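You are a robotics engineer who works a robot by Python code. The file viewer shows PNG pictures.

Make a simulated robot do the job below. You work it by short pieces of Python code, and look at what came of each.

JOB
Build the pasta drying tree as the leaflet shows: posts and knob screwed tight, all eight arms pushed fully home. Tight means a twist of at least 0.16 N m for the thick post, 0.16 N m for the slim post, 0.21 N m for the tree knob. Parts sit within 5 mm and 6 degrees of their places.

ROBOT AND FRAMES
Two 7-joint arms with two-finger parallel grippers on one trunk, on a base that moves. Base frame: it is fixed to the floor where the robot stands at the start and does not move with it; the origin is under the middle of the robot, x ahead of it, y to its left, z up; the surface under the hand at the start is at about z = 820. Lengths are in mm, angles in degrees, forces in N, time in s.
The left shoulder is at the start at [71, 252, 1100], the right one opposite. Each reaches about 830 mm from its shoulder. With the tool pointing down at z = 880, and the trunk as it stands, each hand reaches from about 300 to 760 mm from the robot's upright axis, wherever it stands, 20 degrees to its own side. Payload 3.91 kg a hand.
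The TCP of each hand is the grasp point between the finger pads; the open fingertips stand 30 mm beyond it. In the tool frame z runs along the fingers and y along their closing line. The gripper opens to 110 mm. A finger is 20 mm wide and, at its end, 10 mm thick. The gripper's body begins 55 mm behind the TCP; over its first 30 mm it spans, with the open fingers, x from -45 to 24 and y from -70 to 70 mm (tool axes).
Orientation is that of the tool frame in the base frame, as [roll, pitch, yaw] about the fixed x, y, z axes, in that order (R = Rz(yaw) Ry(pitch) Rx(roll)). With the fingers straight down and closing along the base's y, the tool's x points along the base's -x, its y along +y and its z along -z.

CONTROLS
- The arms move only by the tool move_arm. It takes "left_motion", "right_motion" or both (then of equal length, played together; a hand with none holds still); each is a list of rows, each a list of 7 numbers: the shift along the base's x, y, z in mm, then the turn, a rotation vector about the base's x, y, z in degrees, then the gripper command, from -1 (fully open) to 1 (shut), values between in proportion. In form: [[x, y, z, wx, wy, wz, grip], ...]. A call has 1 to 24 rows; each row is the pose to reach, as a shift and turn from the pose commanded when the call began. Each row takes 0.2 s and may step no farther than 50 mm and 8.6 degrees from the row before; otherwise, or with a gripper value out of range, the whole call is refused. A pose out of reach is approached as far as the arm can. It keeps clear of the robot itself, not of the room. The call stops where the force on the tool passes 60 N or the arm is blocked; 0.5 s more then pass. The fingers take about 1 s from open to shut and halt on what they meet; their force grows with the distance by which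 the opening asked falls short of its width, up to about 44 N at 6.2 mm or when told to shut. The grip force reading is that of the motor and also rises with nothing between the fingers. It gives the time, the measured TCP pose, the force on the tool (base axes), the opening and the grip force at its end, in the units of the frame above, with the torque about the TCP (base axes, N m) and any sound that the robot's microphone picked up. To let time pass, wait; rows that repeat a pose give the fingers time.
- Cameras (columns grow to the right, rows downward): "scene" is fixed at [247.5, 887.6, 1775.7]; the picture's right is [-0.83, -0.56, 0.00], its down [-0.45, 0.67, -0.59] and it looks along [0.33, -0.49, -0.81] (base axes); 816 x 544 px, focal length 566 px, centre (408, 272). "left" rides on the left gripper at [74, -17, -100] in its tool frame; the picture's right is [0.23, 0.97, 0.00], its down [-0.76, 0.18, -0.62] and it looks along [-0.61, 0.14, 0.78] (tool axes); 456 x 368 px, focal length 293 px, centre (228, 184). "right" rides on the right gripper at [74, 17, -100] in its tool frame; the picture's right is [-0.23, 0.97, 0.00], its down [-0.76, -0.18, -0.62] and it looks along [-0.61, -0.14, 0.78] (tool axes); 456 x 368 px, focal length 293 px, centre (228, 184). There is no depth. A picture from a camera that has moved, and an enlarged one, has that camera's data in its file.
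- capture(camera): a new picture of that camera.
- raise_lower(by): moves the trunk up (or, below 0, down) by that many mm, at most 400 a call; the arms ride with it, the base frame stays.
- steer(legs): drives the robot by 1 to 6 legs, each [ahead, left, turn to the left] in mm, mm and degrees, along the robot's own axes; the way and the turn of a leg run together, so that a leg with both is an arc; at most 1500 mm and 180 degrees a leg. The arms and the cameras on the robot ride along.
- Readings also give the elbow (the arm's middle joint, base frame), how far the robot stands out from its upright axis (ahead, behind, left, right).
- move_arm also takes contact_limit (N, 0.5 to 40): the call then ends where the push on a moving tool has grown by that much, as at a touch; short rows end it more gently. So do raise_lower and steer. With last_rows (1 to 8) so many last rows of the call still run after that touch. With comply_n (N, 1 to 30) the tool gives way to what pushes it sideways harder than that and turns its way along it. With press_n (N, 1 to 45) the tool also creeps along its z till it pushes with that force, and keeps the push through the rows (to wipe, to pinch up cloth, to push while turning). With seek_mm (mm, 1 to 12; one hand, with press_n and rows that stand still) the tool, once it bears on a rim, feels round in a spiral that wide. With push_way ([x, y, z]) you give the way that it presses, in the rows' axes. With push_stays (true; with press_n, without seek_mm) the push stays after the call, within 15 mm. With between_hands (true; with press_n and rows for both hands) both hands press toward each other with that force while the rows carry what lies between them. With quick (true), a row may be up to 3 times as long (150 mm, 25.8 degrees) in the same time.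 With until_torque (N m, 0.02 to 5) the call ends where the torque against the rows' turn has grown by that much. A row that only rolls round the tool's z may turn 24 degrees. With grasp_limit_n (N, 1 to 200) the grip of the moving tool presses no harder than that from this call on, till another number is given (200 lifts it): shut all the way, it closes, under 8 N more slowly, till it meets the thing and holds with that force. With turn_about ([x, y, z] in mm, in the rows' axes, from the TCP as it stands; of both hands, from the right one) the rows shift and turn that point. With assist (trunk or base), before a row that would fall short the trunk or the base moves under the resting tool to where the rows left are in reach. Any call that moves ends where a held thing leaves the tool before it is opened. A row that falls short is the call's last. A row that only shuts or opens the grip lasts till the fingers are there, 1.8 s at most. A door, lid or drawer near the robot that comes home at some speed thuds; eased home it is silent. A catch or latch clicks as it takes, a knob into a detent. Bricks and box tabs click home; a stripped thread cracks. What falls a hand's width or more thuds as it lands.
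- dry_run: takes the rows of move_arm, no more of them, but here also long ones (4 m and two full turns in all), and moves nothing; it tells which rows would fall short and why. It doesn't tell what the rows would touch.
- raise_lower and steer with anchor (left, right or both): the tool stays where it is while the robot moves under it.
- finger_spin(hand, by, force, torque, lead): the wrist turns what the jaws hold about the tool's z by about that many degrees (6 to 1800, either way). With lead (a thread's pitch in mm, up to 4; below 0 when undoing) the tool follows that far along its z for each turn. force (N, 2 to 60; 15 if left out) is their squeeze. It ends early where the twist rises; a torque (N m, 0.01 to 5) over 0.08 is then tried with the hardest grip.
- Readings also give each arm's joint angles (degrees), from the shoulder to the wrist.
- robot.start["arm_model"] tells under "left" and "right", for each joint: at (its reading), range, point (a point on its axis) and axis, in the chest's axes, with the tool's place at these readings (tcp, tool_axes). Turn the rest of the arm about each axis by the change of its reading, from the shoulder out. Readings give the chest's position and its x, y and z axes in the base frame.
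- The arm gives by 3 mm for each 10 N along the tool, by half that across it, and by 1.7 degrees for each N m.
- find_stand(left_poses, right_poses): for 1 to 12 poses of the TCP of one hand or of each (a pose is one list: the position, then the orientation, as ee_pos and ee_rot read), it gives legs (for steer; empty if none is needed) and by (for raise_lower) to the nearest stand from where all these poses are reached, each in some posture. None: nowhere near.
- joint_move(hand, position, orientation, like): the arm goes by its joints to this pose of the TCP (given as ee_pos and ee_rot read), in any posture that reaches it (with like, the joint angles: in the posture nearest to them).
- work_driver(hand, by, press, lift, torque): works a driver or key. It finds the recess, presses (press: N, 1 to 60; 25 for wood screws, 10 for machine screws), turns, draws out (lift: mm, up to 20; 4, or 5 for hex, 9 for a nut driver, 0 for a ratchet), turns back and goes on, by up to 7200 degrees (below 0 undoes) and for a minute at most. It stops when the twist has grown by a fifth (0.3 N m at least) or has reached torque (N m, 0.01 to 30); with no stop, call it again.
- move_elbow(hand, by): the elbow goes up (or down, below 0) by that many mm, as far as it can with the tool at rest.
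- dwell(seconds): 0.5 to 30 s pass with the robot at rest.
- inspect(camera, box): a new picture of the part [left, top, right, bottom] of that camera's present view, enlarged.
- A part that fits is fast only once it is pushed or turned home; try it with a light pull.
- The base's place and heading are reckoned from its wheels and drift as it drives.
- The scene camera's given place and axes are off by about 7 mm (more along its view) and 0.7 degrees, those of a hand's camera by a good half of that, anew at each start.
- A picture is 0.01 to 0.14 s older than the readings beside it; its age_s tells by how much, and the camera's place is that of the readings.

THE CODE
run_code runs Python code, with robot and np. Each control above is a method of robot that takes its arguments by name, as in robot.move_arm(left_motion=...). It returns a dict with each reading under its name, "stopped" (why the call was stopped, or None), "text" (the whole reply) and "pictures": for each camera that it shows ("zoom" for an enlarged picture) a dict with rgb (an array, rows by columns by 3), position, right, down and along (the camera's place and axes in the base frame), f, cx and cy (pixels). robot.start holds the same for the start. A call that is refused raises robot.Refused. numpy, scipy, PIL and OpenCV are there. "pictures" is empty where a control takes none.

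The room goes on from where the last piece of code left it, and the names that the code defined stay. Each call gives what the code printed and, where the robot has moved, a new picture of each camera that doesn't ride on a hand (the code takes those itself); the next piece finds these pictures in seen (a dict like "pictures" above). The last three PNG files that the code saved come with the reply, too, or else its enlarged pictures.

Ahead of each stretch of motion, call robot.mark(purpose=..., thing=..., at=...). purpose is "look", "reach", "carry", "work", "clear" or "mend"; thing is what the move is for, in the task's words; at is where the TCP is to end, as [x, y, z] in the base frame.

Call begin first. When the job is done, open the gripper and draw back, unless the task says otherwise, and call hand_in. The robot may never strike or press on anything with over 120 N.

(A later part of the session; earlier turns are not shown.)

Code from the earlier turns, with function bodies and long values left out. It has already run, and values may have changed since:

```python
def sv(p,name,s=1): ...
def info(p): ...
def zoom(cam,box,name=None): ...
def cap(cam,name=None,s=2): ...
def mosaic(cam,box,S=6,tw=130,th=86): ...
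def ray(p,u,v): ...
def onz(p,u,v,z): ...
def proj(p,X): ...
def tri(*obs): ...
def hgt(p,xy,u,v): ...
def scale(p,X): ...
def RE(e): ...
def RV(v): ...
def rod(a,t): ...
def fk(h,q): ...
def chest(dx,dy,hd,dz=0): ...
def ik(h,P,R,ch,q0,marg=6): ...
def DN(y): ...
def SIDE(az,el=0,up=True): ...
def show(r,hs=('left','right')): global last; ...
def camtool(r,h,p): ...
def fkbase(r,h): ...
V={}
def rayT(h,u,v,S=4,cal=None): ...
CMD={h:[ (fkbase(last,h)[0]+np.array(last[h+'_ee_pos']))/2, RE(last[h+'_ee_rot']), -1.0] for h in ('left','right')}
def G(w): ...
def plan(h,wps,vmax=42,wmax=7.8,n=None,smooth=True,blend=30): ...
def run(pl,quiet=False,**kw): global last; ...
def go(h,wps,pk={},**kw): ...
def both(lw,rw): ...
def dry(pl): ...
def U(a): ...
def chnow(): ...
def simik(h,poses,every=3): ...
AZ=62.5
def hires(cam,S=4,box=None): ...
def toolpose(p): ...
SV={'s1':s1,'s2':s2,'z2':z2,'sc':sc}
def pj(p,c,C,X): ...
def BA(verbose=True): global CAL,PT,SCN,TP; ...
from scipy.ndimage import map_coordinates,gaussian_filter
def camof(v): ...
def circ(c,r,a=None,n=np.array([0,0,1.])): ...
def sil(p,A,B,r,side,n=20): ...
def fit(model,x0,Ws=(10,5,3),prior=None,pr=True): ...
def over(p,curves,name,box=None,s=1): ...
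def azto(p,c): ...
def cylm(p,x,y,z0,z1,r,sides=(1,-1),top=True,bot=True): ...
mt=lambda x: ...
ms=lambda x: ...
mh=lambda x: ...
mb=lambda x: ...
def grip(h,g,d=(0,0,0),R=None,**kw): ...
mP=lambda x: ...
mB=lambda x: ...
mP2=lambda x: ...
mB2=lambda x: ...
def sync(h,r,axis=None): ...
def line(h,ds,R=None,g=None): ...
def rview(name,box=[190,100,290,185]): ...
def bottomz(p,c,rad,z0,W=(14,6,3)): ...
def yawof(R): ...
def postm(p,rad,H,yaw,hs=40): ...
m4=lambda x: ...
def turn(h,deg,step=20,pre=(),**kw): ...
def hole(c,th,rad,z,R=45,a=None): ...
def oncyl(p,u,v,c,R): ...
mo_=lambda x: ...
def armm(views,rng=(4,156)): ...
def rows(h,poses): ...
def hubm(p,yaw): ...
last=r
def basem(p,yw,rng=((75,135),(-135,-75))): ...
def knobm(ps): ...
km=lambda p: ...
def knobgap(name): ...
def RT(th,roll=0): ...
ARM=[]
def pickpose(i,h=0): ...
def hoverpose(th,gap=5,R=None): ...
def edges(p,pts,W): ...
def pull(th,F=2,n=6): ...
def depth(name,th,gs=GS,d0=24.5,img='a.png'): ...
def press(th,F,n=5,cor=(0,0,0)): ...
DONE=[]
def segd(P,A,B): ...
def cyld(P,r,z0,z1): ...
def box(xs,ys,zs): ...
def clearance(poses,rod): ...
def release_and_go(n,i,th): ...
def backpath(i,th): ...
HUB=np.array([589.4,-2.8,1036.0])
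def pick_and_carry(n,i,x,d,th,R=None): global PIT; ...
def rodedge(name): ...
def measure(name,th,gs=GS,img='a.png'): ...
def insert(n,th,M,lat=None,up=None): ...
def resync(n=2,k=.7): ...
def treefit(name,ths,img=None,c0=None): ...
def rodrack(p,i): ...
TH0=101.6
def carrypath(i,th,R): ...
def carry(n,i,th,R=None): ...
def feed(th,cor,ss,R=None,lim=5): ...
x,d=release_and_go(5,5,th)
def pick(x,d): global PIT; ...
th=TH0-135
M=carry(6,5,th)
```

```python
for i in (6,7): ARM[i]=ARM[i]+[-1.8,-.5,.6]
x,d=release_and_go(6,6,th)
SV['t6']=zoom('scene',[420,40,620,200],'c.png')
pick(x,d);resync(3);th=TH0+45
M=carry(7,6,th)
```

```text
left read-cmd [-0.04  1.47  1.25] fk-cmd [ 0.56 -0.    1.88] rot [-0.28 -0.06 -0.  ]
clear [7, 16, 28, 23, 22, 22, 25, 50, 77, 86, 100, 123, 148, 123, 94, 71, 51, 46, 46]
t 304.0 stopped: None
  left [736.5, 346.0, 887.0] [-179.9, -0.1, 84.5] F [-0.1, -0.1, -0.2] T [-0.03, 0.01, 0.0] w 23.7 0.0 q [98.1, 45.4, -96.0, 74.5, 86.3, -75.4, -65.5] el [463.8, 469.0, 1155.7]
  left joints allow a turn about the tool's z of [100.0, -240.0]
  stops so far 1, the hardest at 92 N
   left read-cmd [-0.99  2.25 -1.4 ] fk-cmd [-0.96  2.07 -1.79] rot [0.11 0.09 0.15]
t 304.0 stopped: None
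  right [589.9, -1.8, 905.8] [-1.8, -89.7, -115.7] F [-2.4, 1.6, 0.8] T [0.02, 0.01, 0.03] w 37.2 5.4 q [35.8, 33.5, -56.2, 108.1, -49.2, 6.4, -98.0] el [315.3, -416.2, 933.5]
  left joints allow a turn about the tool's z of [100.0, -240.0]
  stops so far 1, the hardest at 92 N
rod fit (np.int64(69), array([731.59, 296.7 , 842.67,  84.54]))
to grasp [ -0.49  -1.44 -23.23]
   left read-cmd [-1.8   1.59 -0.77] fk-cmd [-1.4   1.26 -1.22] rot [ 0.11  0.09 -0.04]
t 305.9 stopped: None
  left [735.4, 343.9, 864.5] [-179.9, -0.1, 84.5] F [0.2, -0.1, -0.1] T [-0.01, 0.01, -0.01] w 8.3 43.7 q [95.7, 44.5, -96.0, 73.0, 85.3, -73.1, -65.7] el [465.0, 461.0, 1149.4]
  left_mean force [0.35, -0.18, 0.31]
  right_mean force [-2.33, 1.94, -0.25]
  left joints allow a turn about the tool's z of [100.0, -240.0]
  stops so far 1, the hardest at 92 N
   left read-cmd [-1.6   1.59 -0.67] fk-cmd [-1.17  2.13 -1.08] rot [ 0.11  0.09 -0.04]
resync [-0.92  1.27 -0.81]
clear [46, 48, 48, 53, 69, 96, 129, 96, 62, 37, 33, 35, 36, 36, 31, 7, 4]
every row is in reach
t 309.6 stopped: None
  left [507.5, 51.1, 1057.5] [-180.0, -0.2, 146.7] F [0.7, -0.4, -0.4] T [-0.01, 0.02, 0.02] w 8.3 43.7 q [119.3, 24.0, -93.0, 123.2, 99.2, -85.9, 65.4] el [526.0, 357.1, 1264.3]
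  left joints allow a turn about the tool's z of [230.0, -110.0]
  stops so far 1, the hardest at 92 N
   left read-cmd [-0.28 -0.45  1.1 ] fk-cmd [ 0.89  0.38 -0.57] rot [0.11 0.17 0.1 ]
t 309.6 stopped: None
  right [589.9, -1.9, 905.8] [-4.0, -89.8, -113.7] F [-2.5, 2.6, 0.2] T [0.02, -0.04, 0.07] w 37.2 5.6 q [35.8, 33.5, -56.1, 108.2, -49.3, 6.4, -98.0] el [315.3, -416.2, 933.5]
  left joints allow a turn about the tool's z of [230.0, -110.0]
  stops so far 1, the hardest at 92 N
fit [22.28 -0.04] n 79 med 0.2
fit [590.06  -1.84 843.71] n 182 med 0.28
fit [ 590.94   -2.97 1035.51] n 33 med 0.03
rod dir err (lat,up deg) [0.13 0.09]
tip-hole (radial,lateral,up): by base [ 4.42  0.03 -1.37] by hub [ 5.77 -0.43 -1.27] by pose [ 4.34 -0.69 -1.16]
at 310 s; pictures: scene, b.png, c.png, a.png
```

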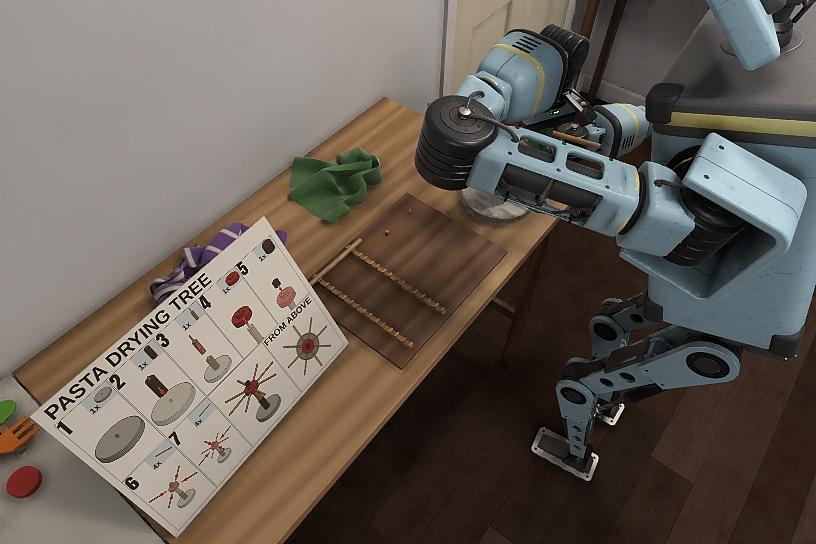

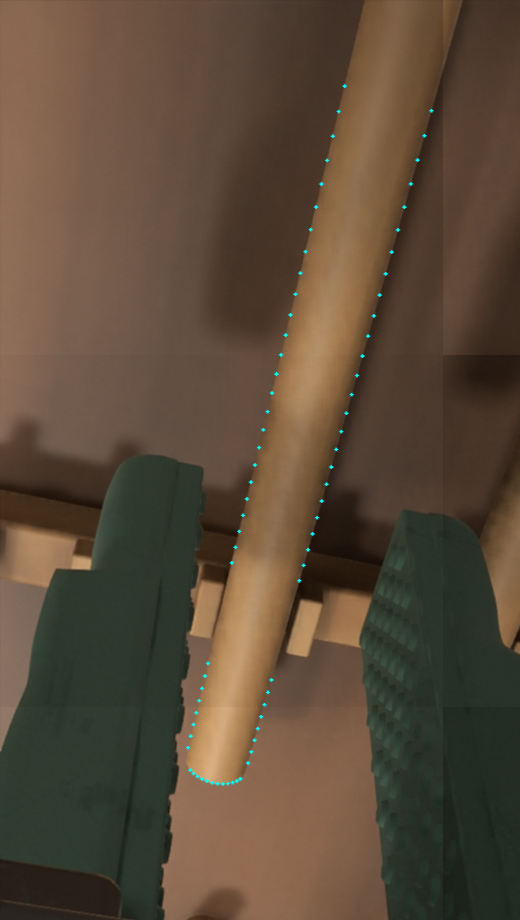

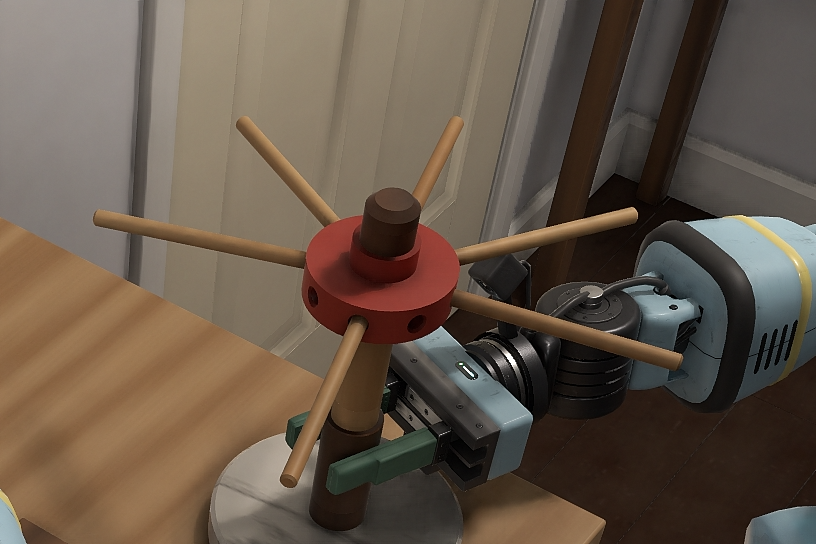

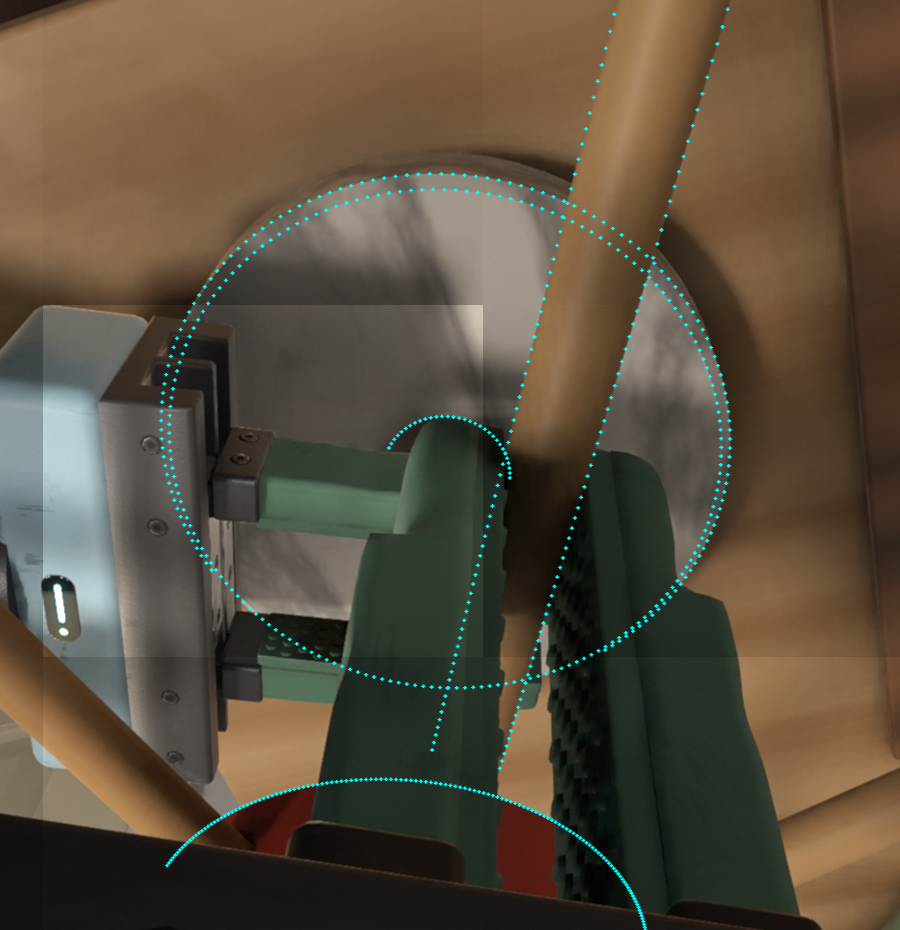

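```python
res=insert(7,th,M,up=1.15)
```

```text
cor 0.3868714729993754 1.15
   left read-cmd [-0.71  1.09  0.65] fk-cmd [-0.39  1.04 -0.21] rot [ 0.17  0.25 -0.1 ]
F [ 1.22 -0.39  0.9 ] T [-0.02 -0.   -0.02]
t 312.3 stopped: None
  left [534.0, 34.7, 1058.5] [180.0, -0.4, 146.6] F [-3.3, 1.9, 0.8] T [0.07, 0.0, 0.0] w 8.3 44.4 q [118.7, 21.0, -92.8, 116.2, 99.3, -86.8, 61.3] el [535.9, 338.9, 1262.0]
  right [589.9, -1.9, 905.8] [-3.9, -89.6, -113.7] F [-2.1, 0.4, -0.1] T [0.03, 0.03, 0.03] w 37.2 5.0 q [35.8, 33.5, -56.1, 108.1, -49.2, 6.5, -98.0] el [315.3, -416.2, 933.5]
  left_mean force [-1.83, 0.97, 0.15]
  right_mean force [-1.76, 1.84, -0.08]
  left joints allow a turn about the tool's z of [230.0, -110.0]
  stops so far 1, the hardest at 92 N
force (radial,lat,up) [3.8  0.23 0.8 ] depth by pose 25.835409602942363
depth by camera 23.69 hub lat,up,turn [ 0.55 -2.26 -0.08]
at 312 s; pictures: scene, a.png
```

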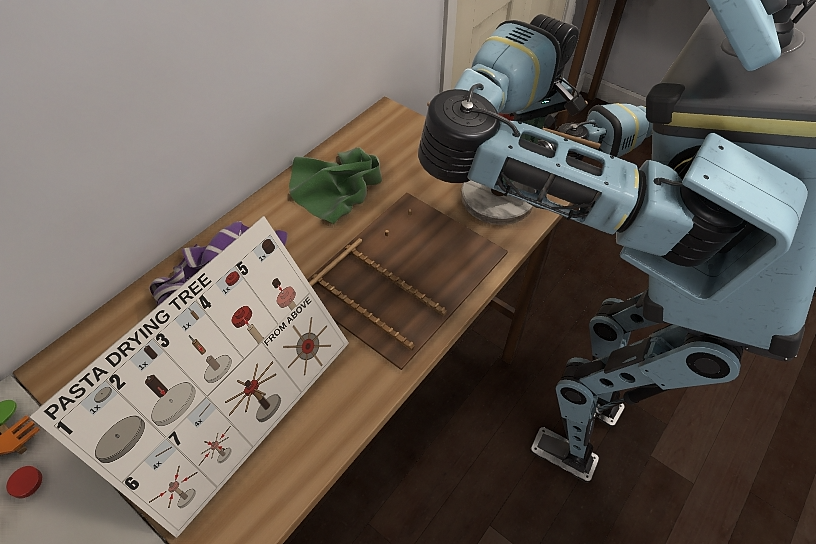

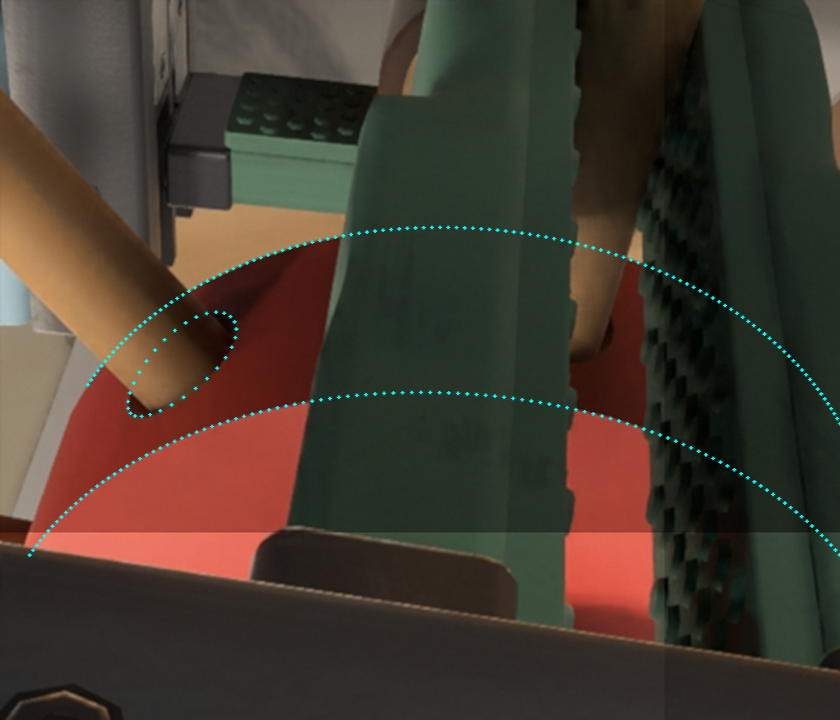

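```python
x,d=release_and_go(7,7,th)
SV['t7']=zoom('scene',[420,40,620,200],'c.png')
pick(x,d-[0,0,.5]);resync(3);th=TH0-45;HUB[:2]=[589.9,-2.4]
M=carry(8,7,th)
```

```text
left read-cmd [0.39 0.15 0.95] fk-cmd [ 0.51  0.64 -0.  ] rot [0.11 0.17 0.1 ]
clear [6, 15, 29, 28, 28, 37, 66, 102, 138, 143, 104, 70, 49, 46, 46]
t 317.2 stopped: None
  left [772.4, 340.4, 889.2] [-179.9, -0.1, 84.5] F [0.0, -0.2, 0.1] T [-0.02, 0.01, -0.01] w 23.3 0.0 q [97.1, 38.6, -93.0, 62.1, 86.7, -77.0, -71.3] el [488.5, 434.8, 1149.5]
  left joints allow a turn about the tool's z of [100.0, -240.0]
  stops so far 1, the hardest at 92 N
   left read-cmd [ 1.56 -0.14  0.8 ] fk-cmd [ 2.21  0.06 -0.51] rot [0.11 0.09 0.15]
t 317.2 stopped: None
  right [589.9, -2.0, 905.8] [-2.0, -89.7, -115.6] F [-1.9, 1.0, -0.7] T [-0.05, 0.02, 0.08] w 37.2 5.2 q [35.8, 33.5, -56.2, 108.2, -49.3, 6.4, -98.0] el [315.3, -416.2, 933.5]
  left joints allow a turn about the tool's z of [100.0, -240.0]
  stops so far 1, the hardest at 92 N
rod fit (np.int64(62), array([764.87, 293.4 , 843.58,  84.58]))
to grasp [ -3.69   0.76 -24.24]
   left read-cmd [2.56 1.1  0.84] fk-cmd [ 2.47 -0.07  0.19] rot [0.11 0.09 0.02]
t 319.2 stopped: None
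  left [769.5, 342.5, 864.5] [-179.9, -0.1, 84.6] F [1.2, 0.6, 0.8] T [-0.01, 0.03, 0.02] w 8.4 43.4 q [95.8, 38.2, -95.1, 61.2, 87.3, -73.9, -71.5] el [490.3, 433.7, 1140.0]
  left_mean force [-0.32, -0.14, 0.13]
  right_mean force [-2.05, 1.64, 0.26]
  left joints allow a turn about the tool's z of [100.0, -240.0]
  stops so far 1, the hardest at 92 N
   left read-cmd [2.36 1.2  0.84] fk-cmd [2.16 0.3  0.23] rot [0.11 0.09 0.02]
resync [1.55 0.28 0.28]
clear [46, 46, 52, 60, 64, 78, 101, 120, 98, 77, 42, 10, 4]
every row is in reach
t 322.3 stopped: None
  left [643.5, 78.2, 1057.2] [179.6, -0.2, 56.7] F [-0.9, -1.0, -0.6] T [-0.01, 0.01, 0.0] w 8.4 43.9 q [112.7, 25.2, -88.9, 98.7, 94.0, -92.2, -49.6] el [526.5, 364.4, 1235.1]
  left joints allow a turn about the tool's z of [120.0, -220.0]
  stops so far 1, the hardest at 92 N
   left read-cmd [-0.35 -1.22  0.8 ] fk-cmd [ 0.38 -0.43  1.78] rot [-0.05 -0.44  0.1 ]
t 322.3 stopped: None
  right [589.9, -2.0, 905.8] [-7.9, -89.7, -109.6] F [-1.6, 1.7, -0.5] T [-0.03, 0.02, 0.01] w 37.2 4.7 q [35.4, 33.3, -55.8, 107.8, -49.3, 6.8, -98.2] el [314.6, -415.0, 934.5]
  left joints allow a turn about the tool's z of [120.0, -220.0]
  stops so far 1, the hardest at 92 N
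fit [22.25 -0.03] n 79 med 0.01
fit [590.73  -2.57 842.63] n 225 med 0.24
fit [ 590.62   -3.6  1034.96] n 35 med 0.25
rod dir err (lat,up deg) [0.13 0.06]
tip-hole (radial,lateral,up): by base [ 4.35 -0.1   0.59] by hub [5.28 0.37 0.16] by pose [ 4.68 -0.89 -0.28]
at 322 s; pictures: scene, b.png, c.png, a.png
```

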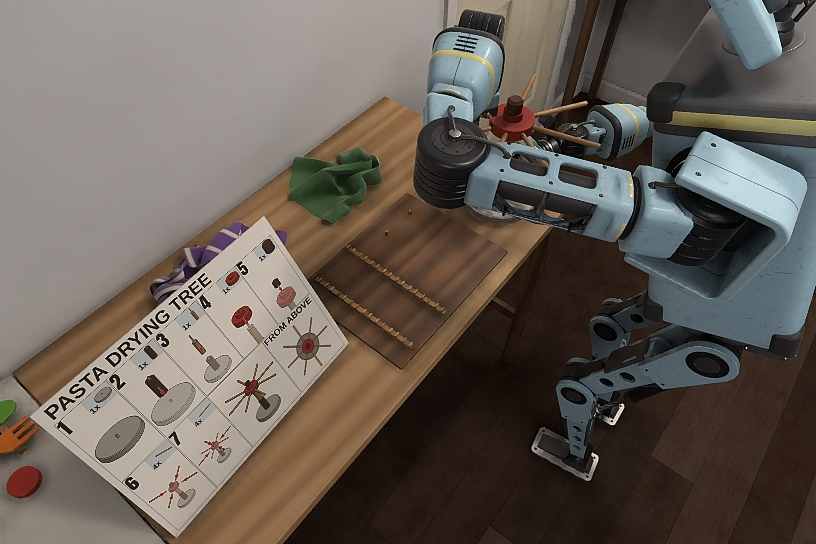

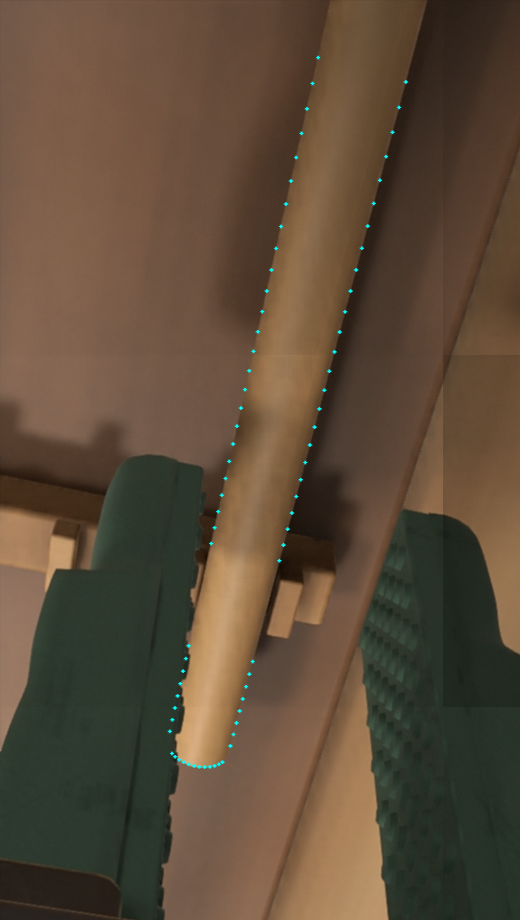

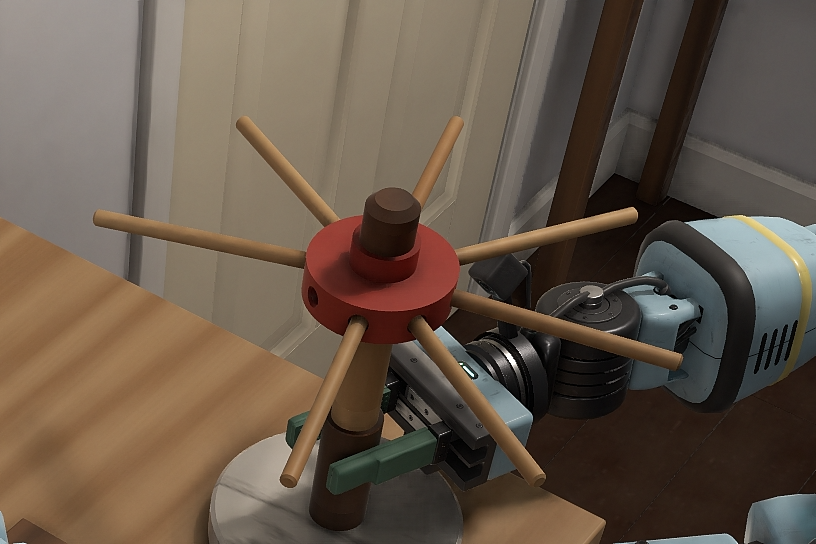

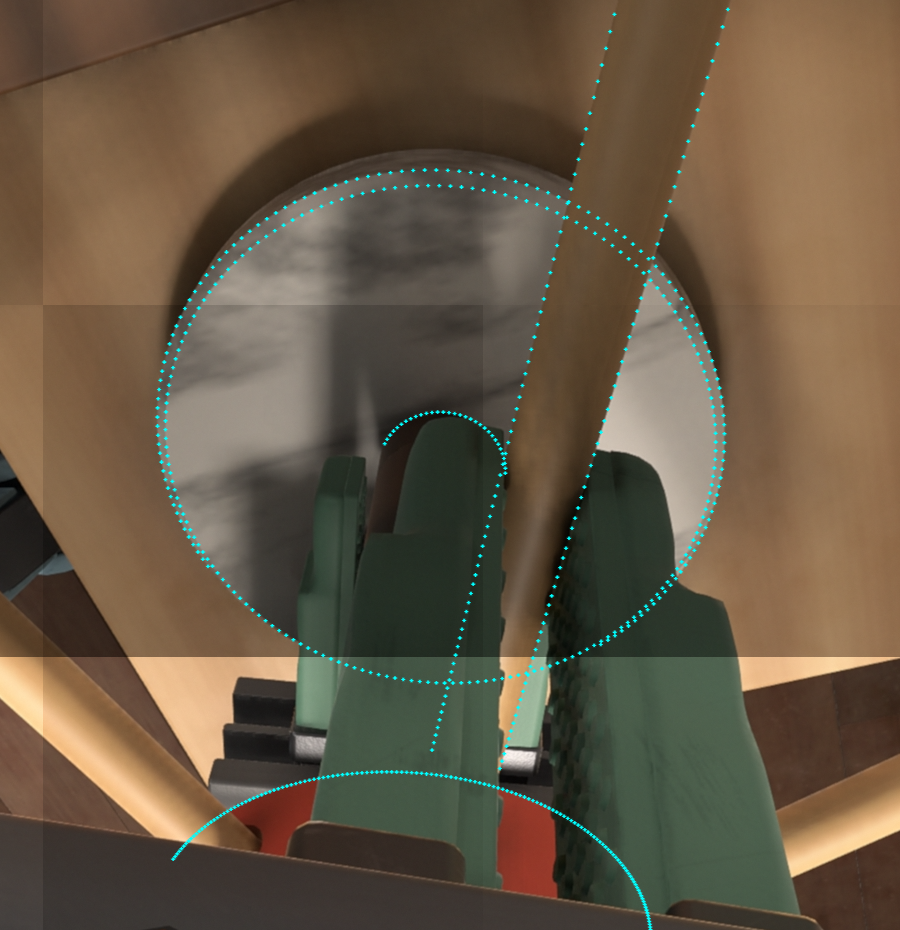

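```python
res=insert(8,th,M,up=-.35)
```

```text
cor -0.02424185330089923 -0.35
   left read-cmd [-0.43 -0.38  1.05] fk-cmd [ 0.42 -0.73  1.98] rot [-0.05 -0.44  0.1 ]
F [1.78 0.21 0.2 ] T [-0.04 -0.05 -0.03]
t 325.1 stopped: None
  left [627.4, 54.8, 1057.2] [179.6, -0.3, 56.8] F [1.4, 4.0, 1.3] T [0.06, -0.03, -0.01] w 8.4 44.0 q [113.6, 22.0, -89.7, 100.0, 94.7, -91.4, -45.2] el [532.5, 348.7, 1234.5]
  right [589.9, -2.1, 905.8] [-1.6, -89.8, -115.9] F [-1.0, 0.2, 0.2] T [0.02, 0.0, 0.04] w 37.2 5.3 q [35.4, 33.4, -55.8, 108.0, -49.3, 6.7, -98.2] el [314.6, -415.0, 934.5]
  left_mean force [1.02, 3.11, 0.16]
  right_mean force [-2.45, 0.49, 0.24]
  left joints allow a turn about the tool's z of [120.0, -220.0]
  stops so far 1, the hardest at 92 N
force (radial,lat,up) [4.11 1.03 1.3 ] depth by pose 24.93041267478705
depth by camera 23.53 hub lat,up,turn [ 0.04 -0.71 -0.44]
at 325 s; pictures: scene, a.png
```

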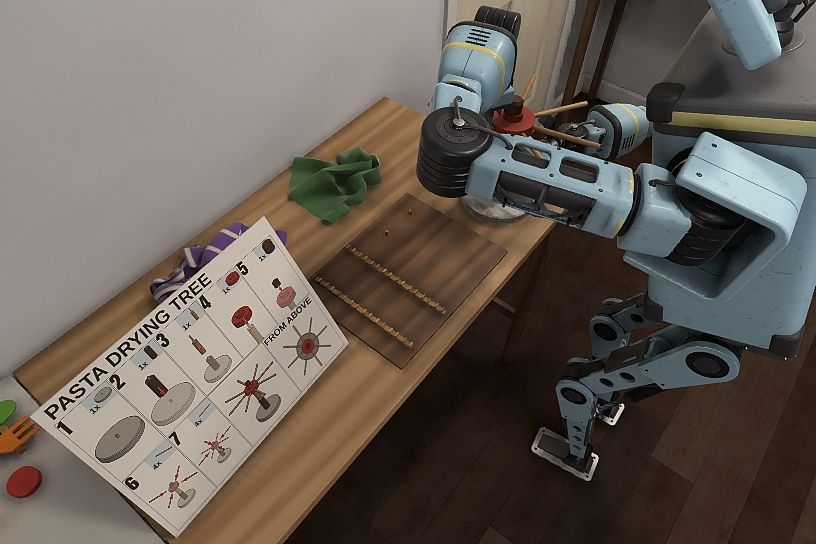

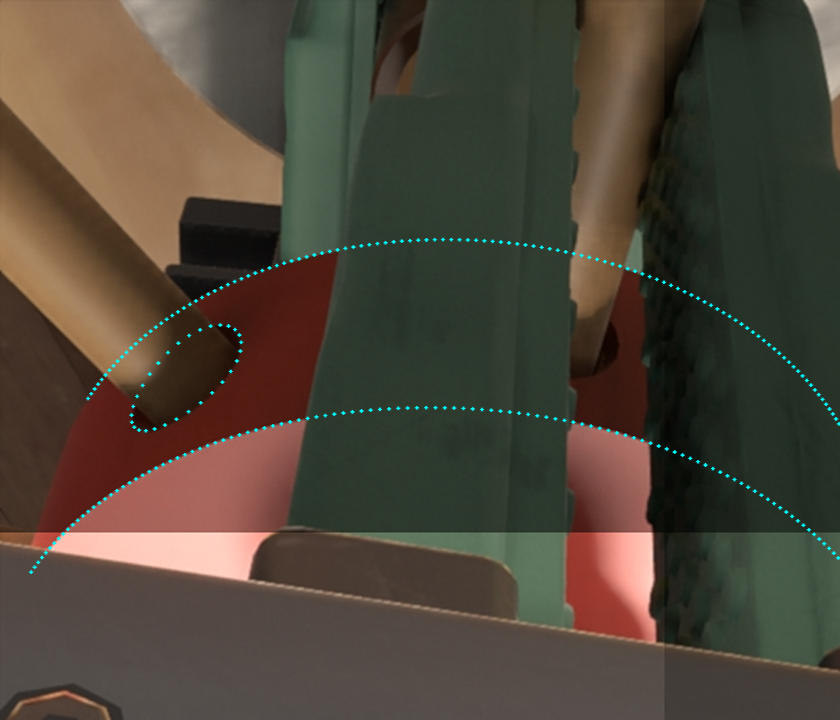

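```python
robot.mark(purpose='clear',thing='pasta drying tree',at=[600,330,1130])
sync('right',last)
r=run({'left':line('left',[[0,0,0]],g=G(24)),'right':line('right',[[0,0,0]],g=G(70))});DONE.append(th)
assert r['right_grip_width']>55 and r['left_grip_width']>20
p0=CMD['left'][0];q0=CMD['right'][0]
pl_=both([(p0+[0,0,50],None,None),([640,230,1125],DN(70),G(70)),([640,340,1060],DN(84),-1)],[(q0-U(AZ)*70,None,G(80)),(q0-U(AZ)*150+[10,-25,0],None,-1)])
print(clearance(pl_['left'],False));dry(pl_);r=run(pl_)
SV['t8']=zoom('scene',[410,55,630,235],'c.png')
V['RF']=hires('right',S=2);sv(V['RF'],'b.png')
```

```text
t 326.3 stopped: None
  left [628.5, 53.4, 1057.3] [179.5, -0.4, 56.8] F [-0.3, -0.7, -0.4] T [0.01, -0.01, 0.0] w 23.6 0.1 q [113.6, 22.0, -89.7, 99.9, 94.7, -91.4, -45.2] el [532.5, 348.7, 1234.5]
  right [590.1, -2.1, 905.8] [1.2, -89.7, -118.8] F [-0.7, -0.5, -0.9] T [-0.03, -0.01, 0.01] w 70.2 0.1 q [35.5, 33.4, -56.0, 107.9, -49.3, 6.6, -98.1] el [314.6, -415.0, 934.5]
  left_mean force [0.27, 0.36, -0.25]
  right_mean force [-0.7, 0.32, -0.06]
  left joints allow a turn about the tool's z of [120.0, -220.0]
  right joints allow a turn about the tool's z of [360.0, -100.0]
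  stops so far 1, the hardest at 92 N
   left read-cmd [ 1.11 -1.01  1.25] fk-cmd [ 0.83 -0.96  1.89] rot [ 0.06 -0.64  0.2 ]
   right read-cmd [-0.05  0.23 -0.73] fk-cmd [ 0.14 -0.32 -0.37] rot [ 0.26 -0.15  0.35]
[7, 16, 35, 42, 52, 65, 84, 107, 132, 142]
10 every row is in reach
t 328.8 stopped: None
  left [639.1, 338.8, 1060.5] [179.8, -0.2, 83.9] F [-0.8, 1.2, -0.6] T [0.0, -0.01, 0.01] w 109.7 0.0 q [113.8, 61.8, -89.7, 105.9, 93.6, -94.1, -51.7] el [397.3, 527.5, 1226.4]
  right [530.0, -159.7, 906.3] [-5.4, -89.9, -112.2] F [-0.2, 0.4, -0.2] T [-0.03, 0.04, 0.03] w 110.2 0.0 q [5.6, 47.7, -24.2, 117.0, -38.4, 27.8, -108.5] el [191.1, -491.2, 973.7]
  left joints allow a turn about the tool's z of [120.0, -220.0]
  right joints allow a turn about the tool's z of [360.0, -90.0]
  stops so far 1, the hardest at 92 N
   left read-cmd [-0.9 -1.2  0.5] fk-cmd [-0.77 -2.33  0.5 ] rot [ 0.18 -0.22 -0.1 ]
   right read-cmd [-0.88  0.69 -0.23] fk-cmd [-0.17  0.23  0.4 ] rot [ 0.09 -0.04  0.35]
at 329 s; pictures: scene, c.png, b.png
```

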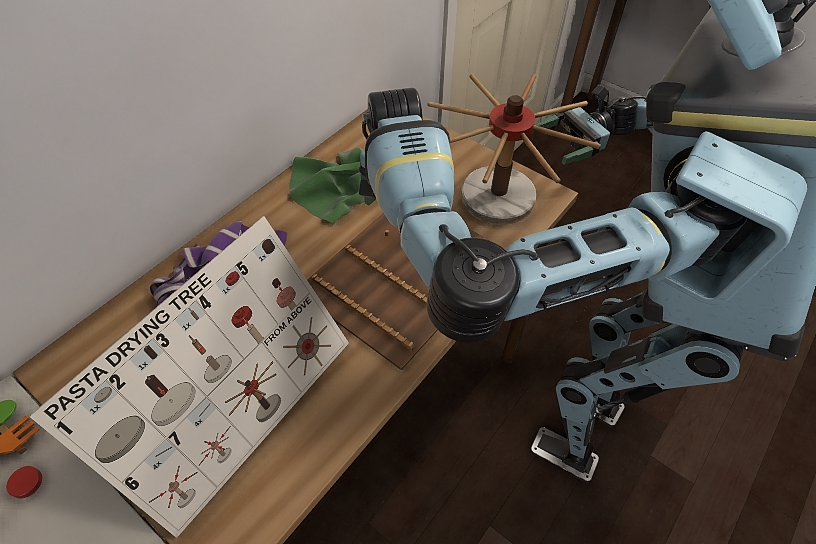

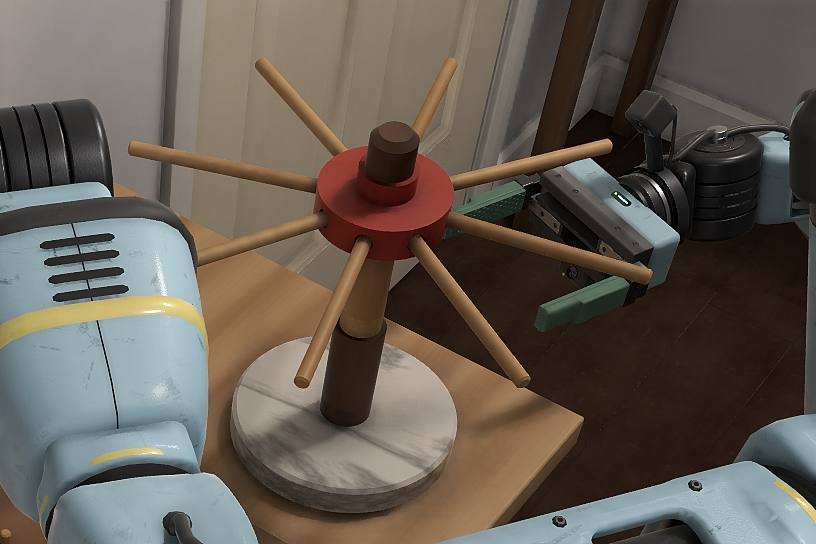

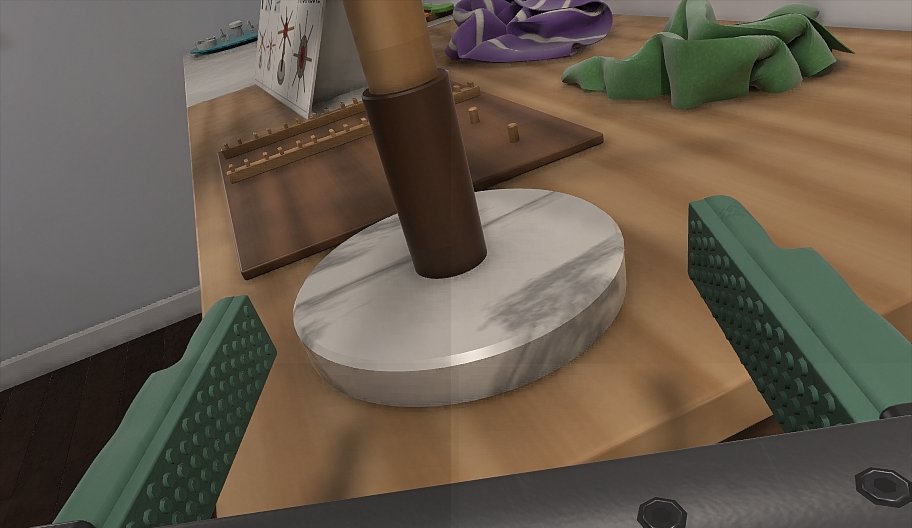

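```python
SV['t9']=zoom('scene',[420,60,610,190]);p=camof('t9');a=azto(p,HUB)
mh=lambda x:[(p,circ(x+[0,0,12],45,np.r_[0:360:3])),(p,circ(x-[0,0,12],45,a+np.r_[-80:80:3])),(p,circ(x+[0,0,56],11,np.r_[0:360:10]))]
c=fit(mh,[590.8,-4.8,1033.6],Ws=(6,3,2),prior=np.array([5,5,.3]))
ths=101.5+45*np.arange(-4,4)
def m(x):
    o=[]
    for k,t in enumerate(ths):
        d=U(t+x[0])*np.cos(np.radians(x[1]))+[0,0,np.sin(np.radians(x[1]))];A=c+U(t+x[0])*33;B=A+d*(x[2+k]-33)
        w=p['position']-B;e1=np.cross([0,0,1.],d);e1/=np.linalg.norm(e1);a0=np.degrees(np.arctan2(w@np.cross(d,e1),w@e1))+(180 if w@d>0 else 0)
        o+=[(p,sil(p,A+d*30,B-d*(3 if k!=3 else 45),5,s,30)) for s in (1,-1)]+([(p,circ(B-d*.5,4.5,a0+np.r_[-50:51:10],n=d))] if k!=3 else [])
    return o
x=fit(m,[0,-2.7]+[179.5]*8,Ws=(6,3,2),prior=np.array([5,5]+[30]*8));print(dict(zip(np.round(ths),np.round(x[2:],1))))
over(p,[c for q,c in m(x)],'a.png',s=2)
# last arm's tip from the left camera, and the base's turn
V['LF']=hires('left');sv(V['LF'],'b.png')
def polar(p,cx):
    A=np.radians(np.arange(0,360,.25));r_=np.arange(35,78,.5)
    P=np.stack([cx[0]+np.outer(r_,np.cos(A)),cx[1]+np.outer(r_,np.sin(A)),np.full((len(r_),len(A)),cx[2])],-1);uv=proj(p,P)-.5
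    g=map_coordinates(p['rgb'].mean(2),[uv[...,1],uv[...,0]],order=1);return g-gaussian_filter(g,(8,24))
SV['tb']=zoom('scene',[440,140,590,240]);ims=[]
for n in ('s3','tb'):
    q=camof(n);cx=fit(lambda x:[(q,circ(x,82,np.r_[40:330:3]))],[590,-3.5,842],Ws=(6,3,2),prior=np.array([9,9,.1]));ims.append(polar(q,cx))
sl_=np.r_[120*4:215*4];sc_=[np.sum(np.clip(ims[0][:,sl_],-15,15)*np.clip(np.roll(ims[1],-k,1)[:,sl_],-15,15)) for k in range(-40,41)];print('base turn',(np.argmax(sc_)-40)/4)
```

```text
fit [ 590.92   -4.77 1033.6 ] n 197 med 0.24
fit [  0.16  -2.58 181.26 181.14 181.67 179.79 179.23 179.85 181.41 180.79] n 563 med 0.26
{np.float64(-78.0): np.float64(181.3), np.float64(-34.0): np.float64(181.1), np.float64(12.0): np.float64(181.7), np.float64(56.0): np.float64(179.8), np.float64(102.0): np.float64(179.2), np.float64(146.0): np.float64(179.8), np.float64(192.0): np.float64(181.4), np.float64(236.0): np.float64(180.8)}
fit [589.91  -3.57 842.  ] n 92 med 0.25
fit [590.34  -2.86 842.  ] n 96 med 0.25
base turn -1.5
at 329 s; pictures: a.png, b.png
```

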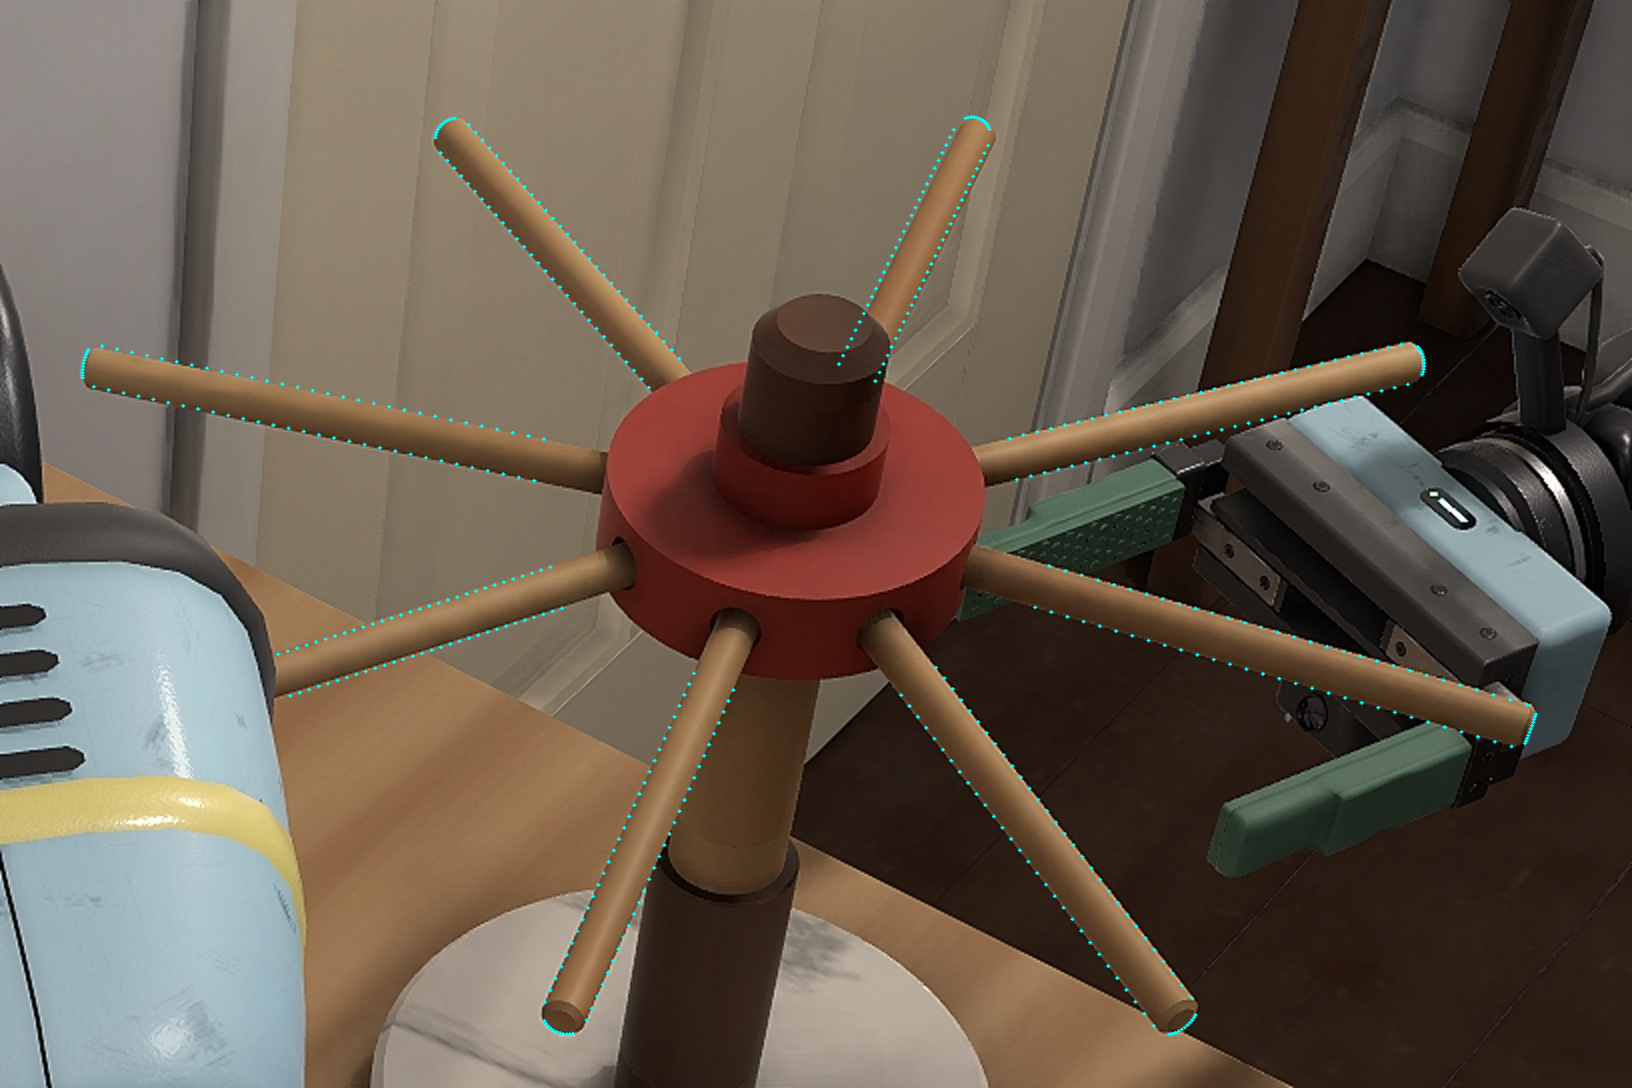

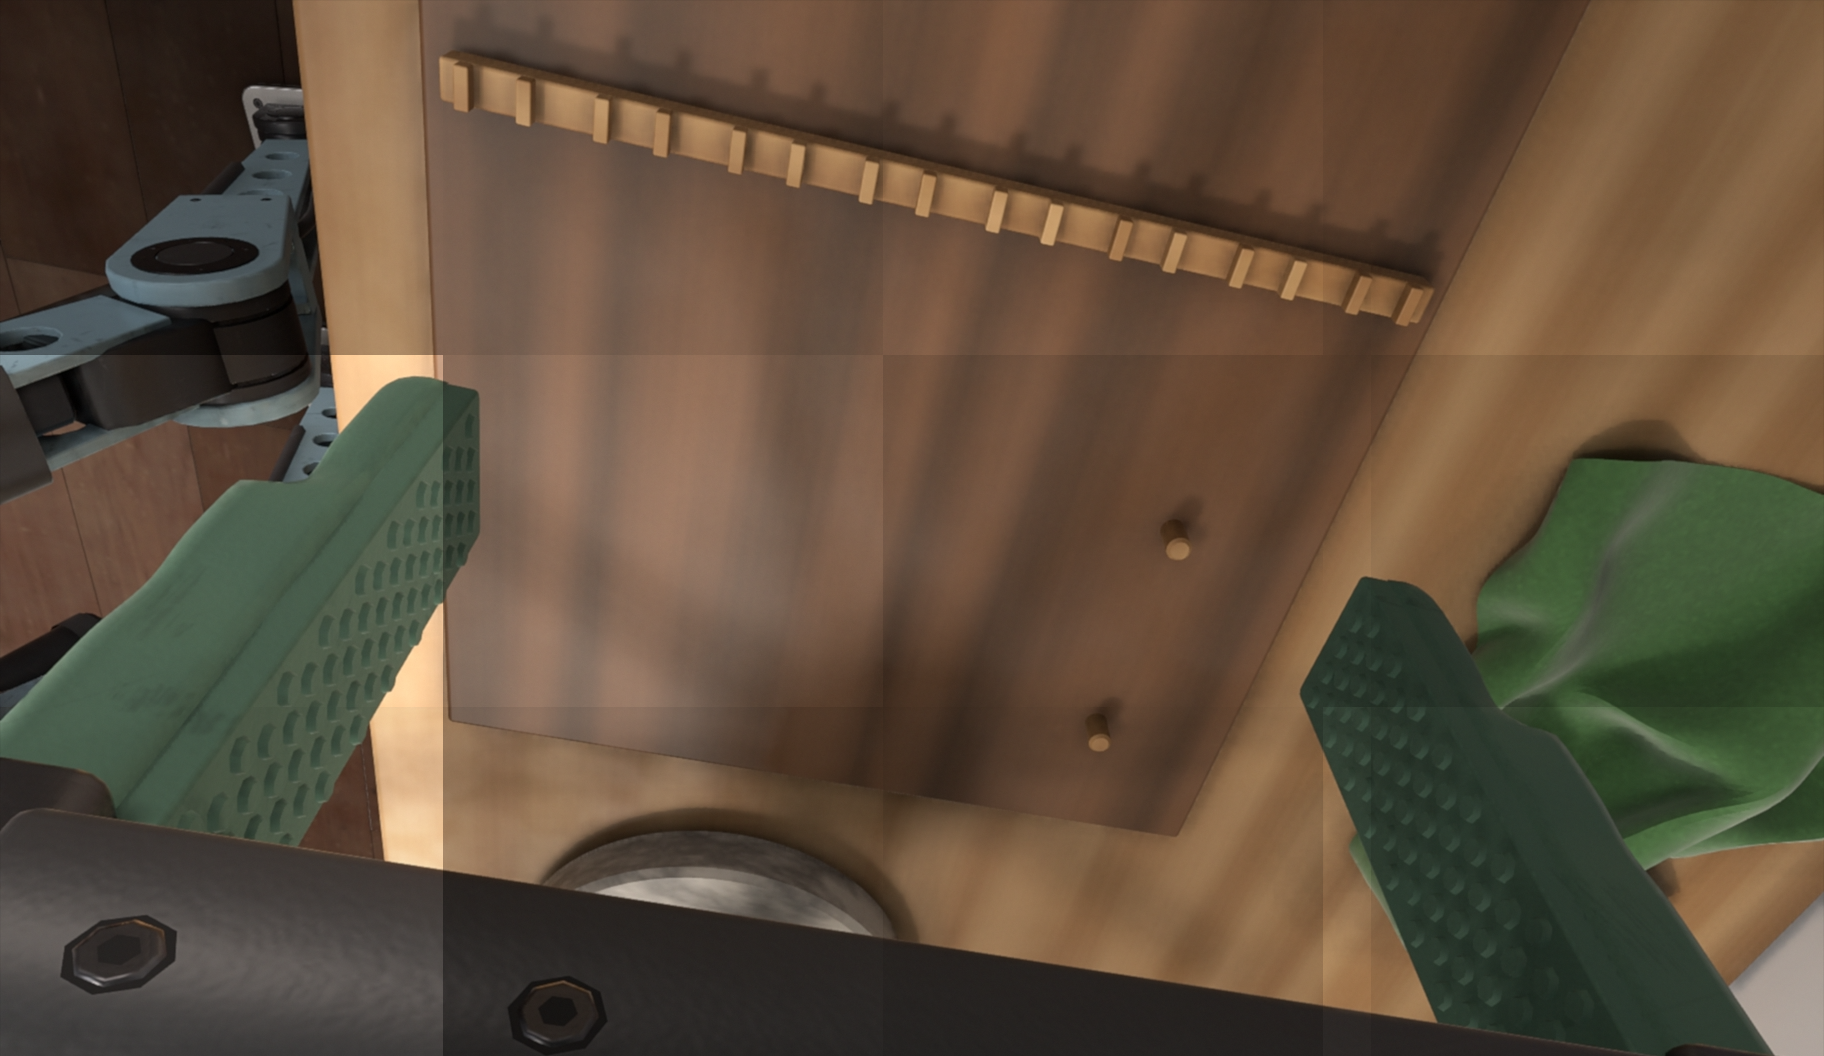

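Request:
hand_in()

```text
Handed in.
```

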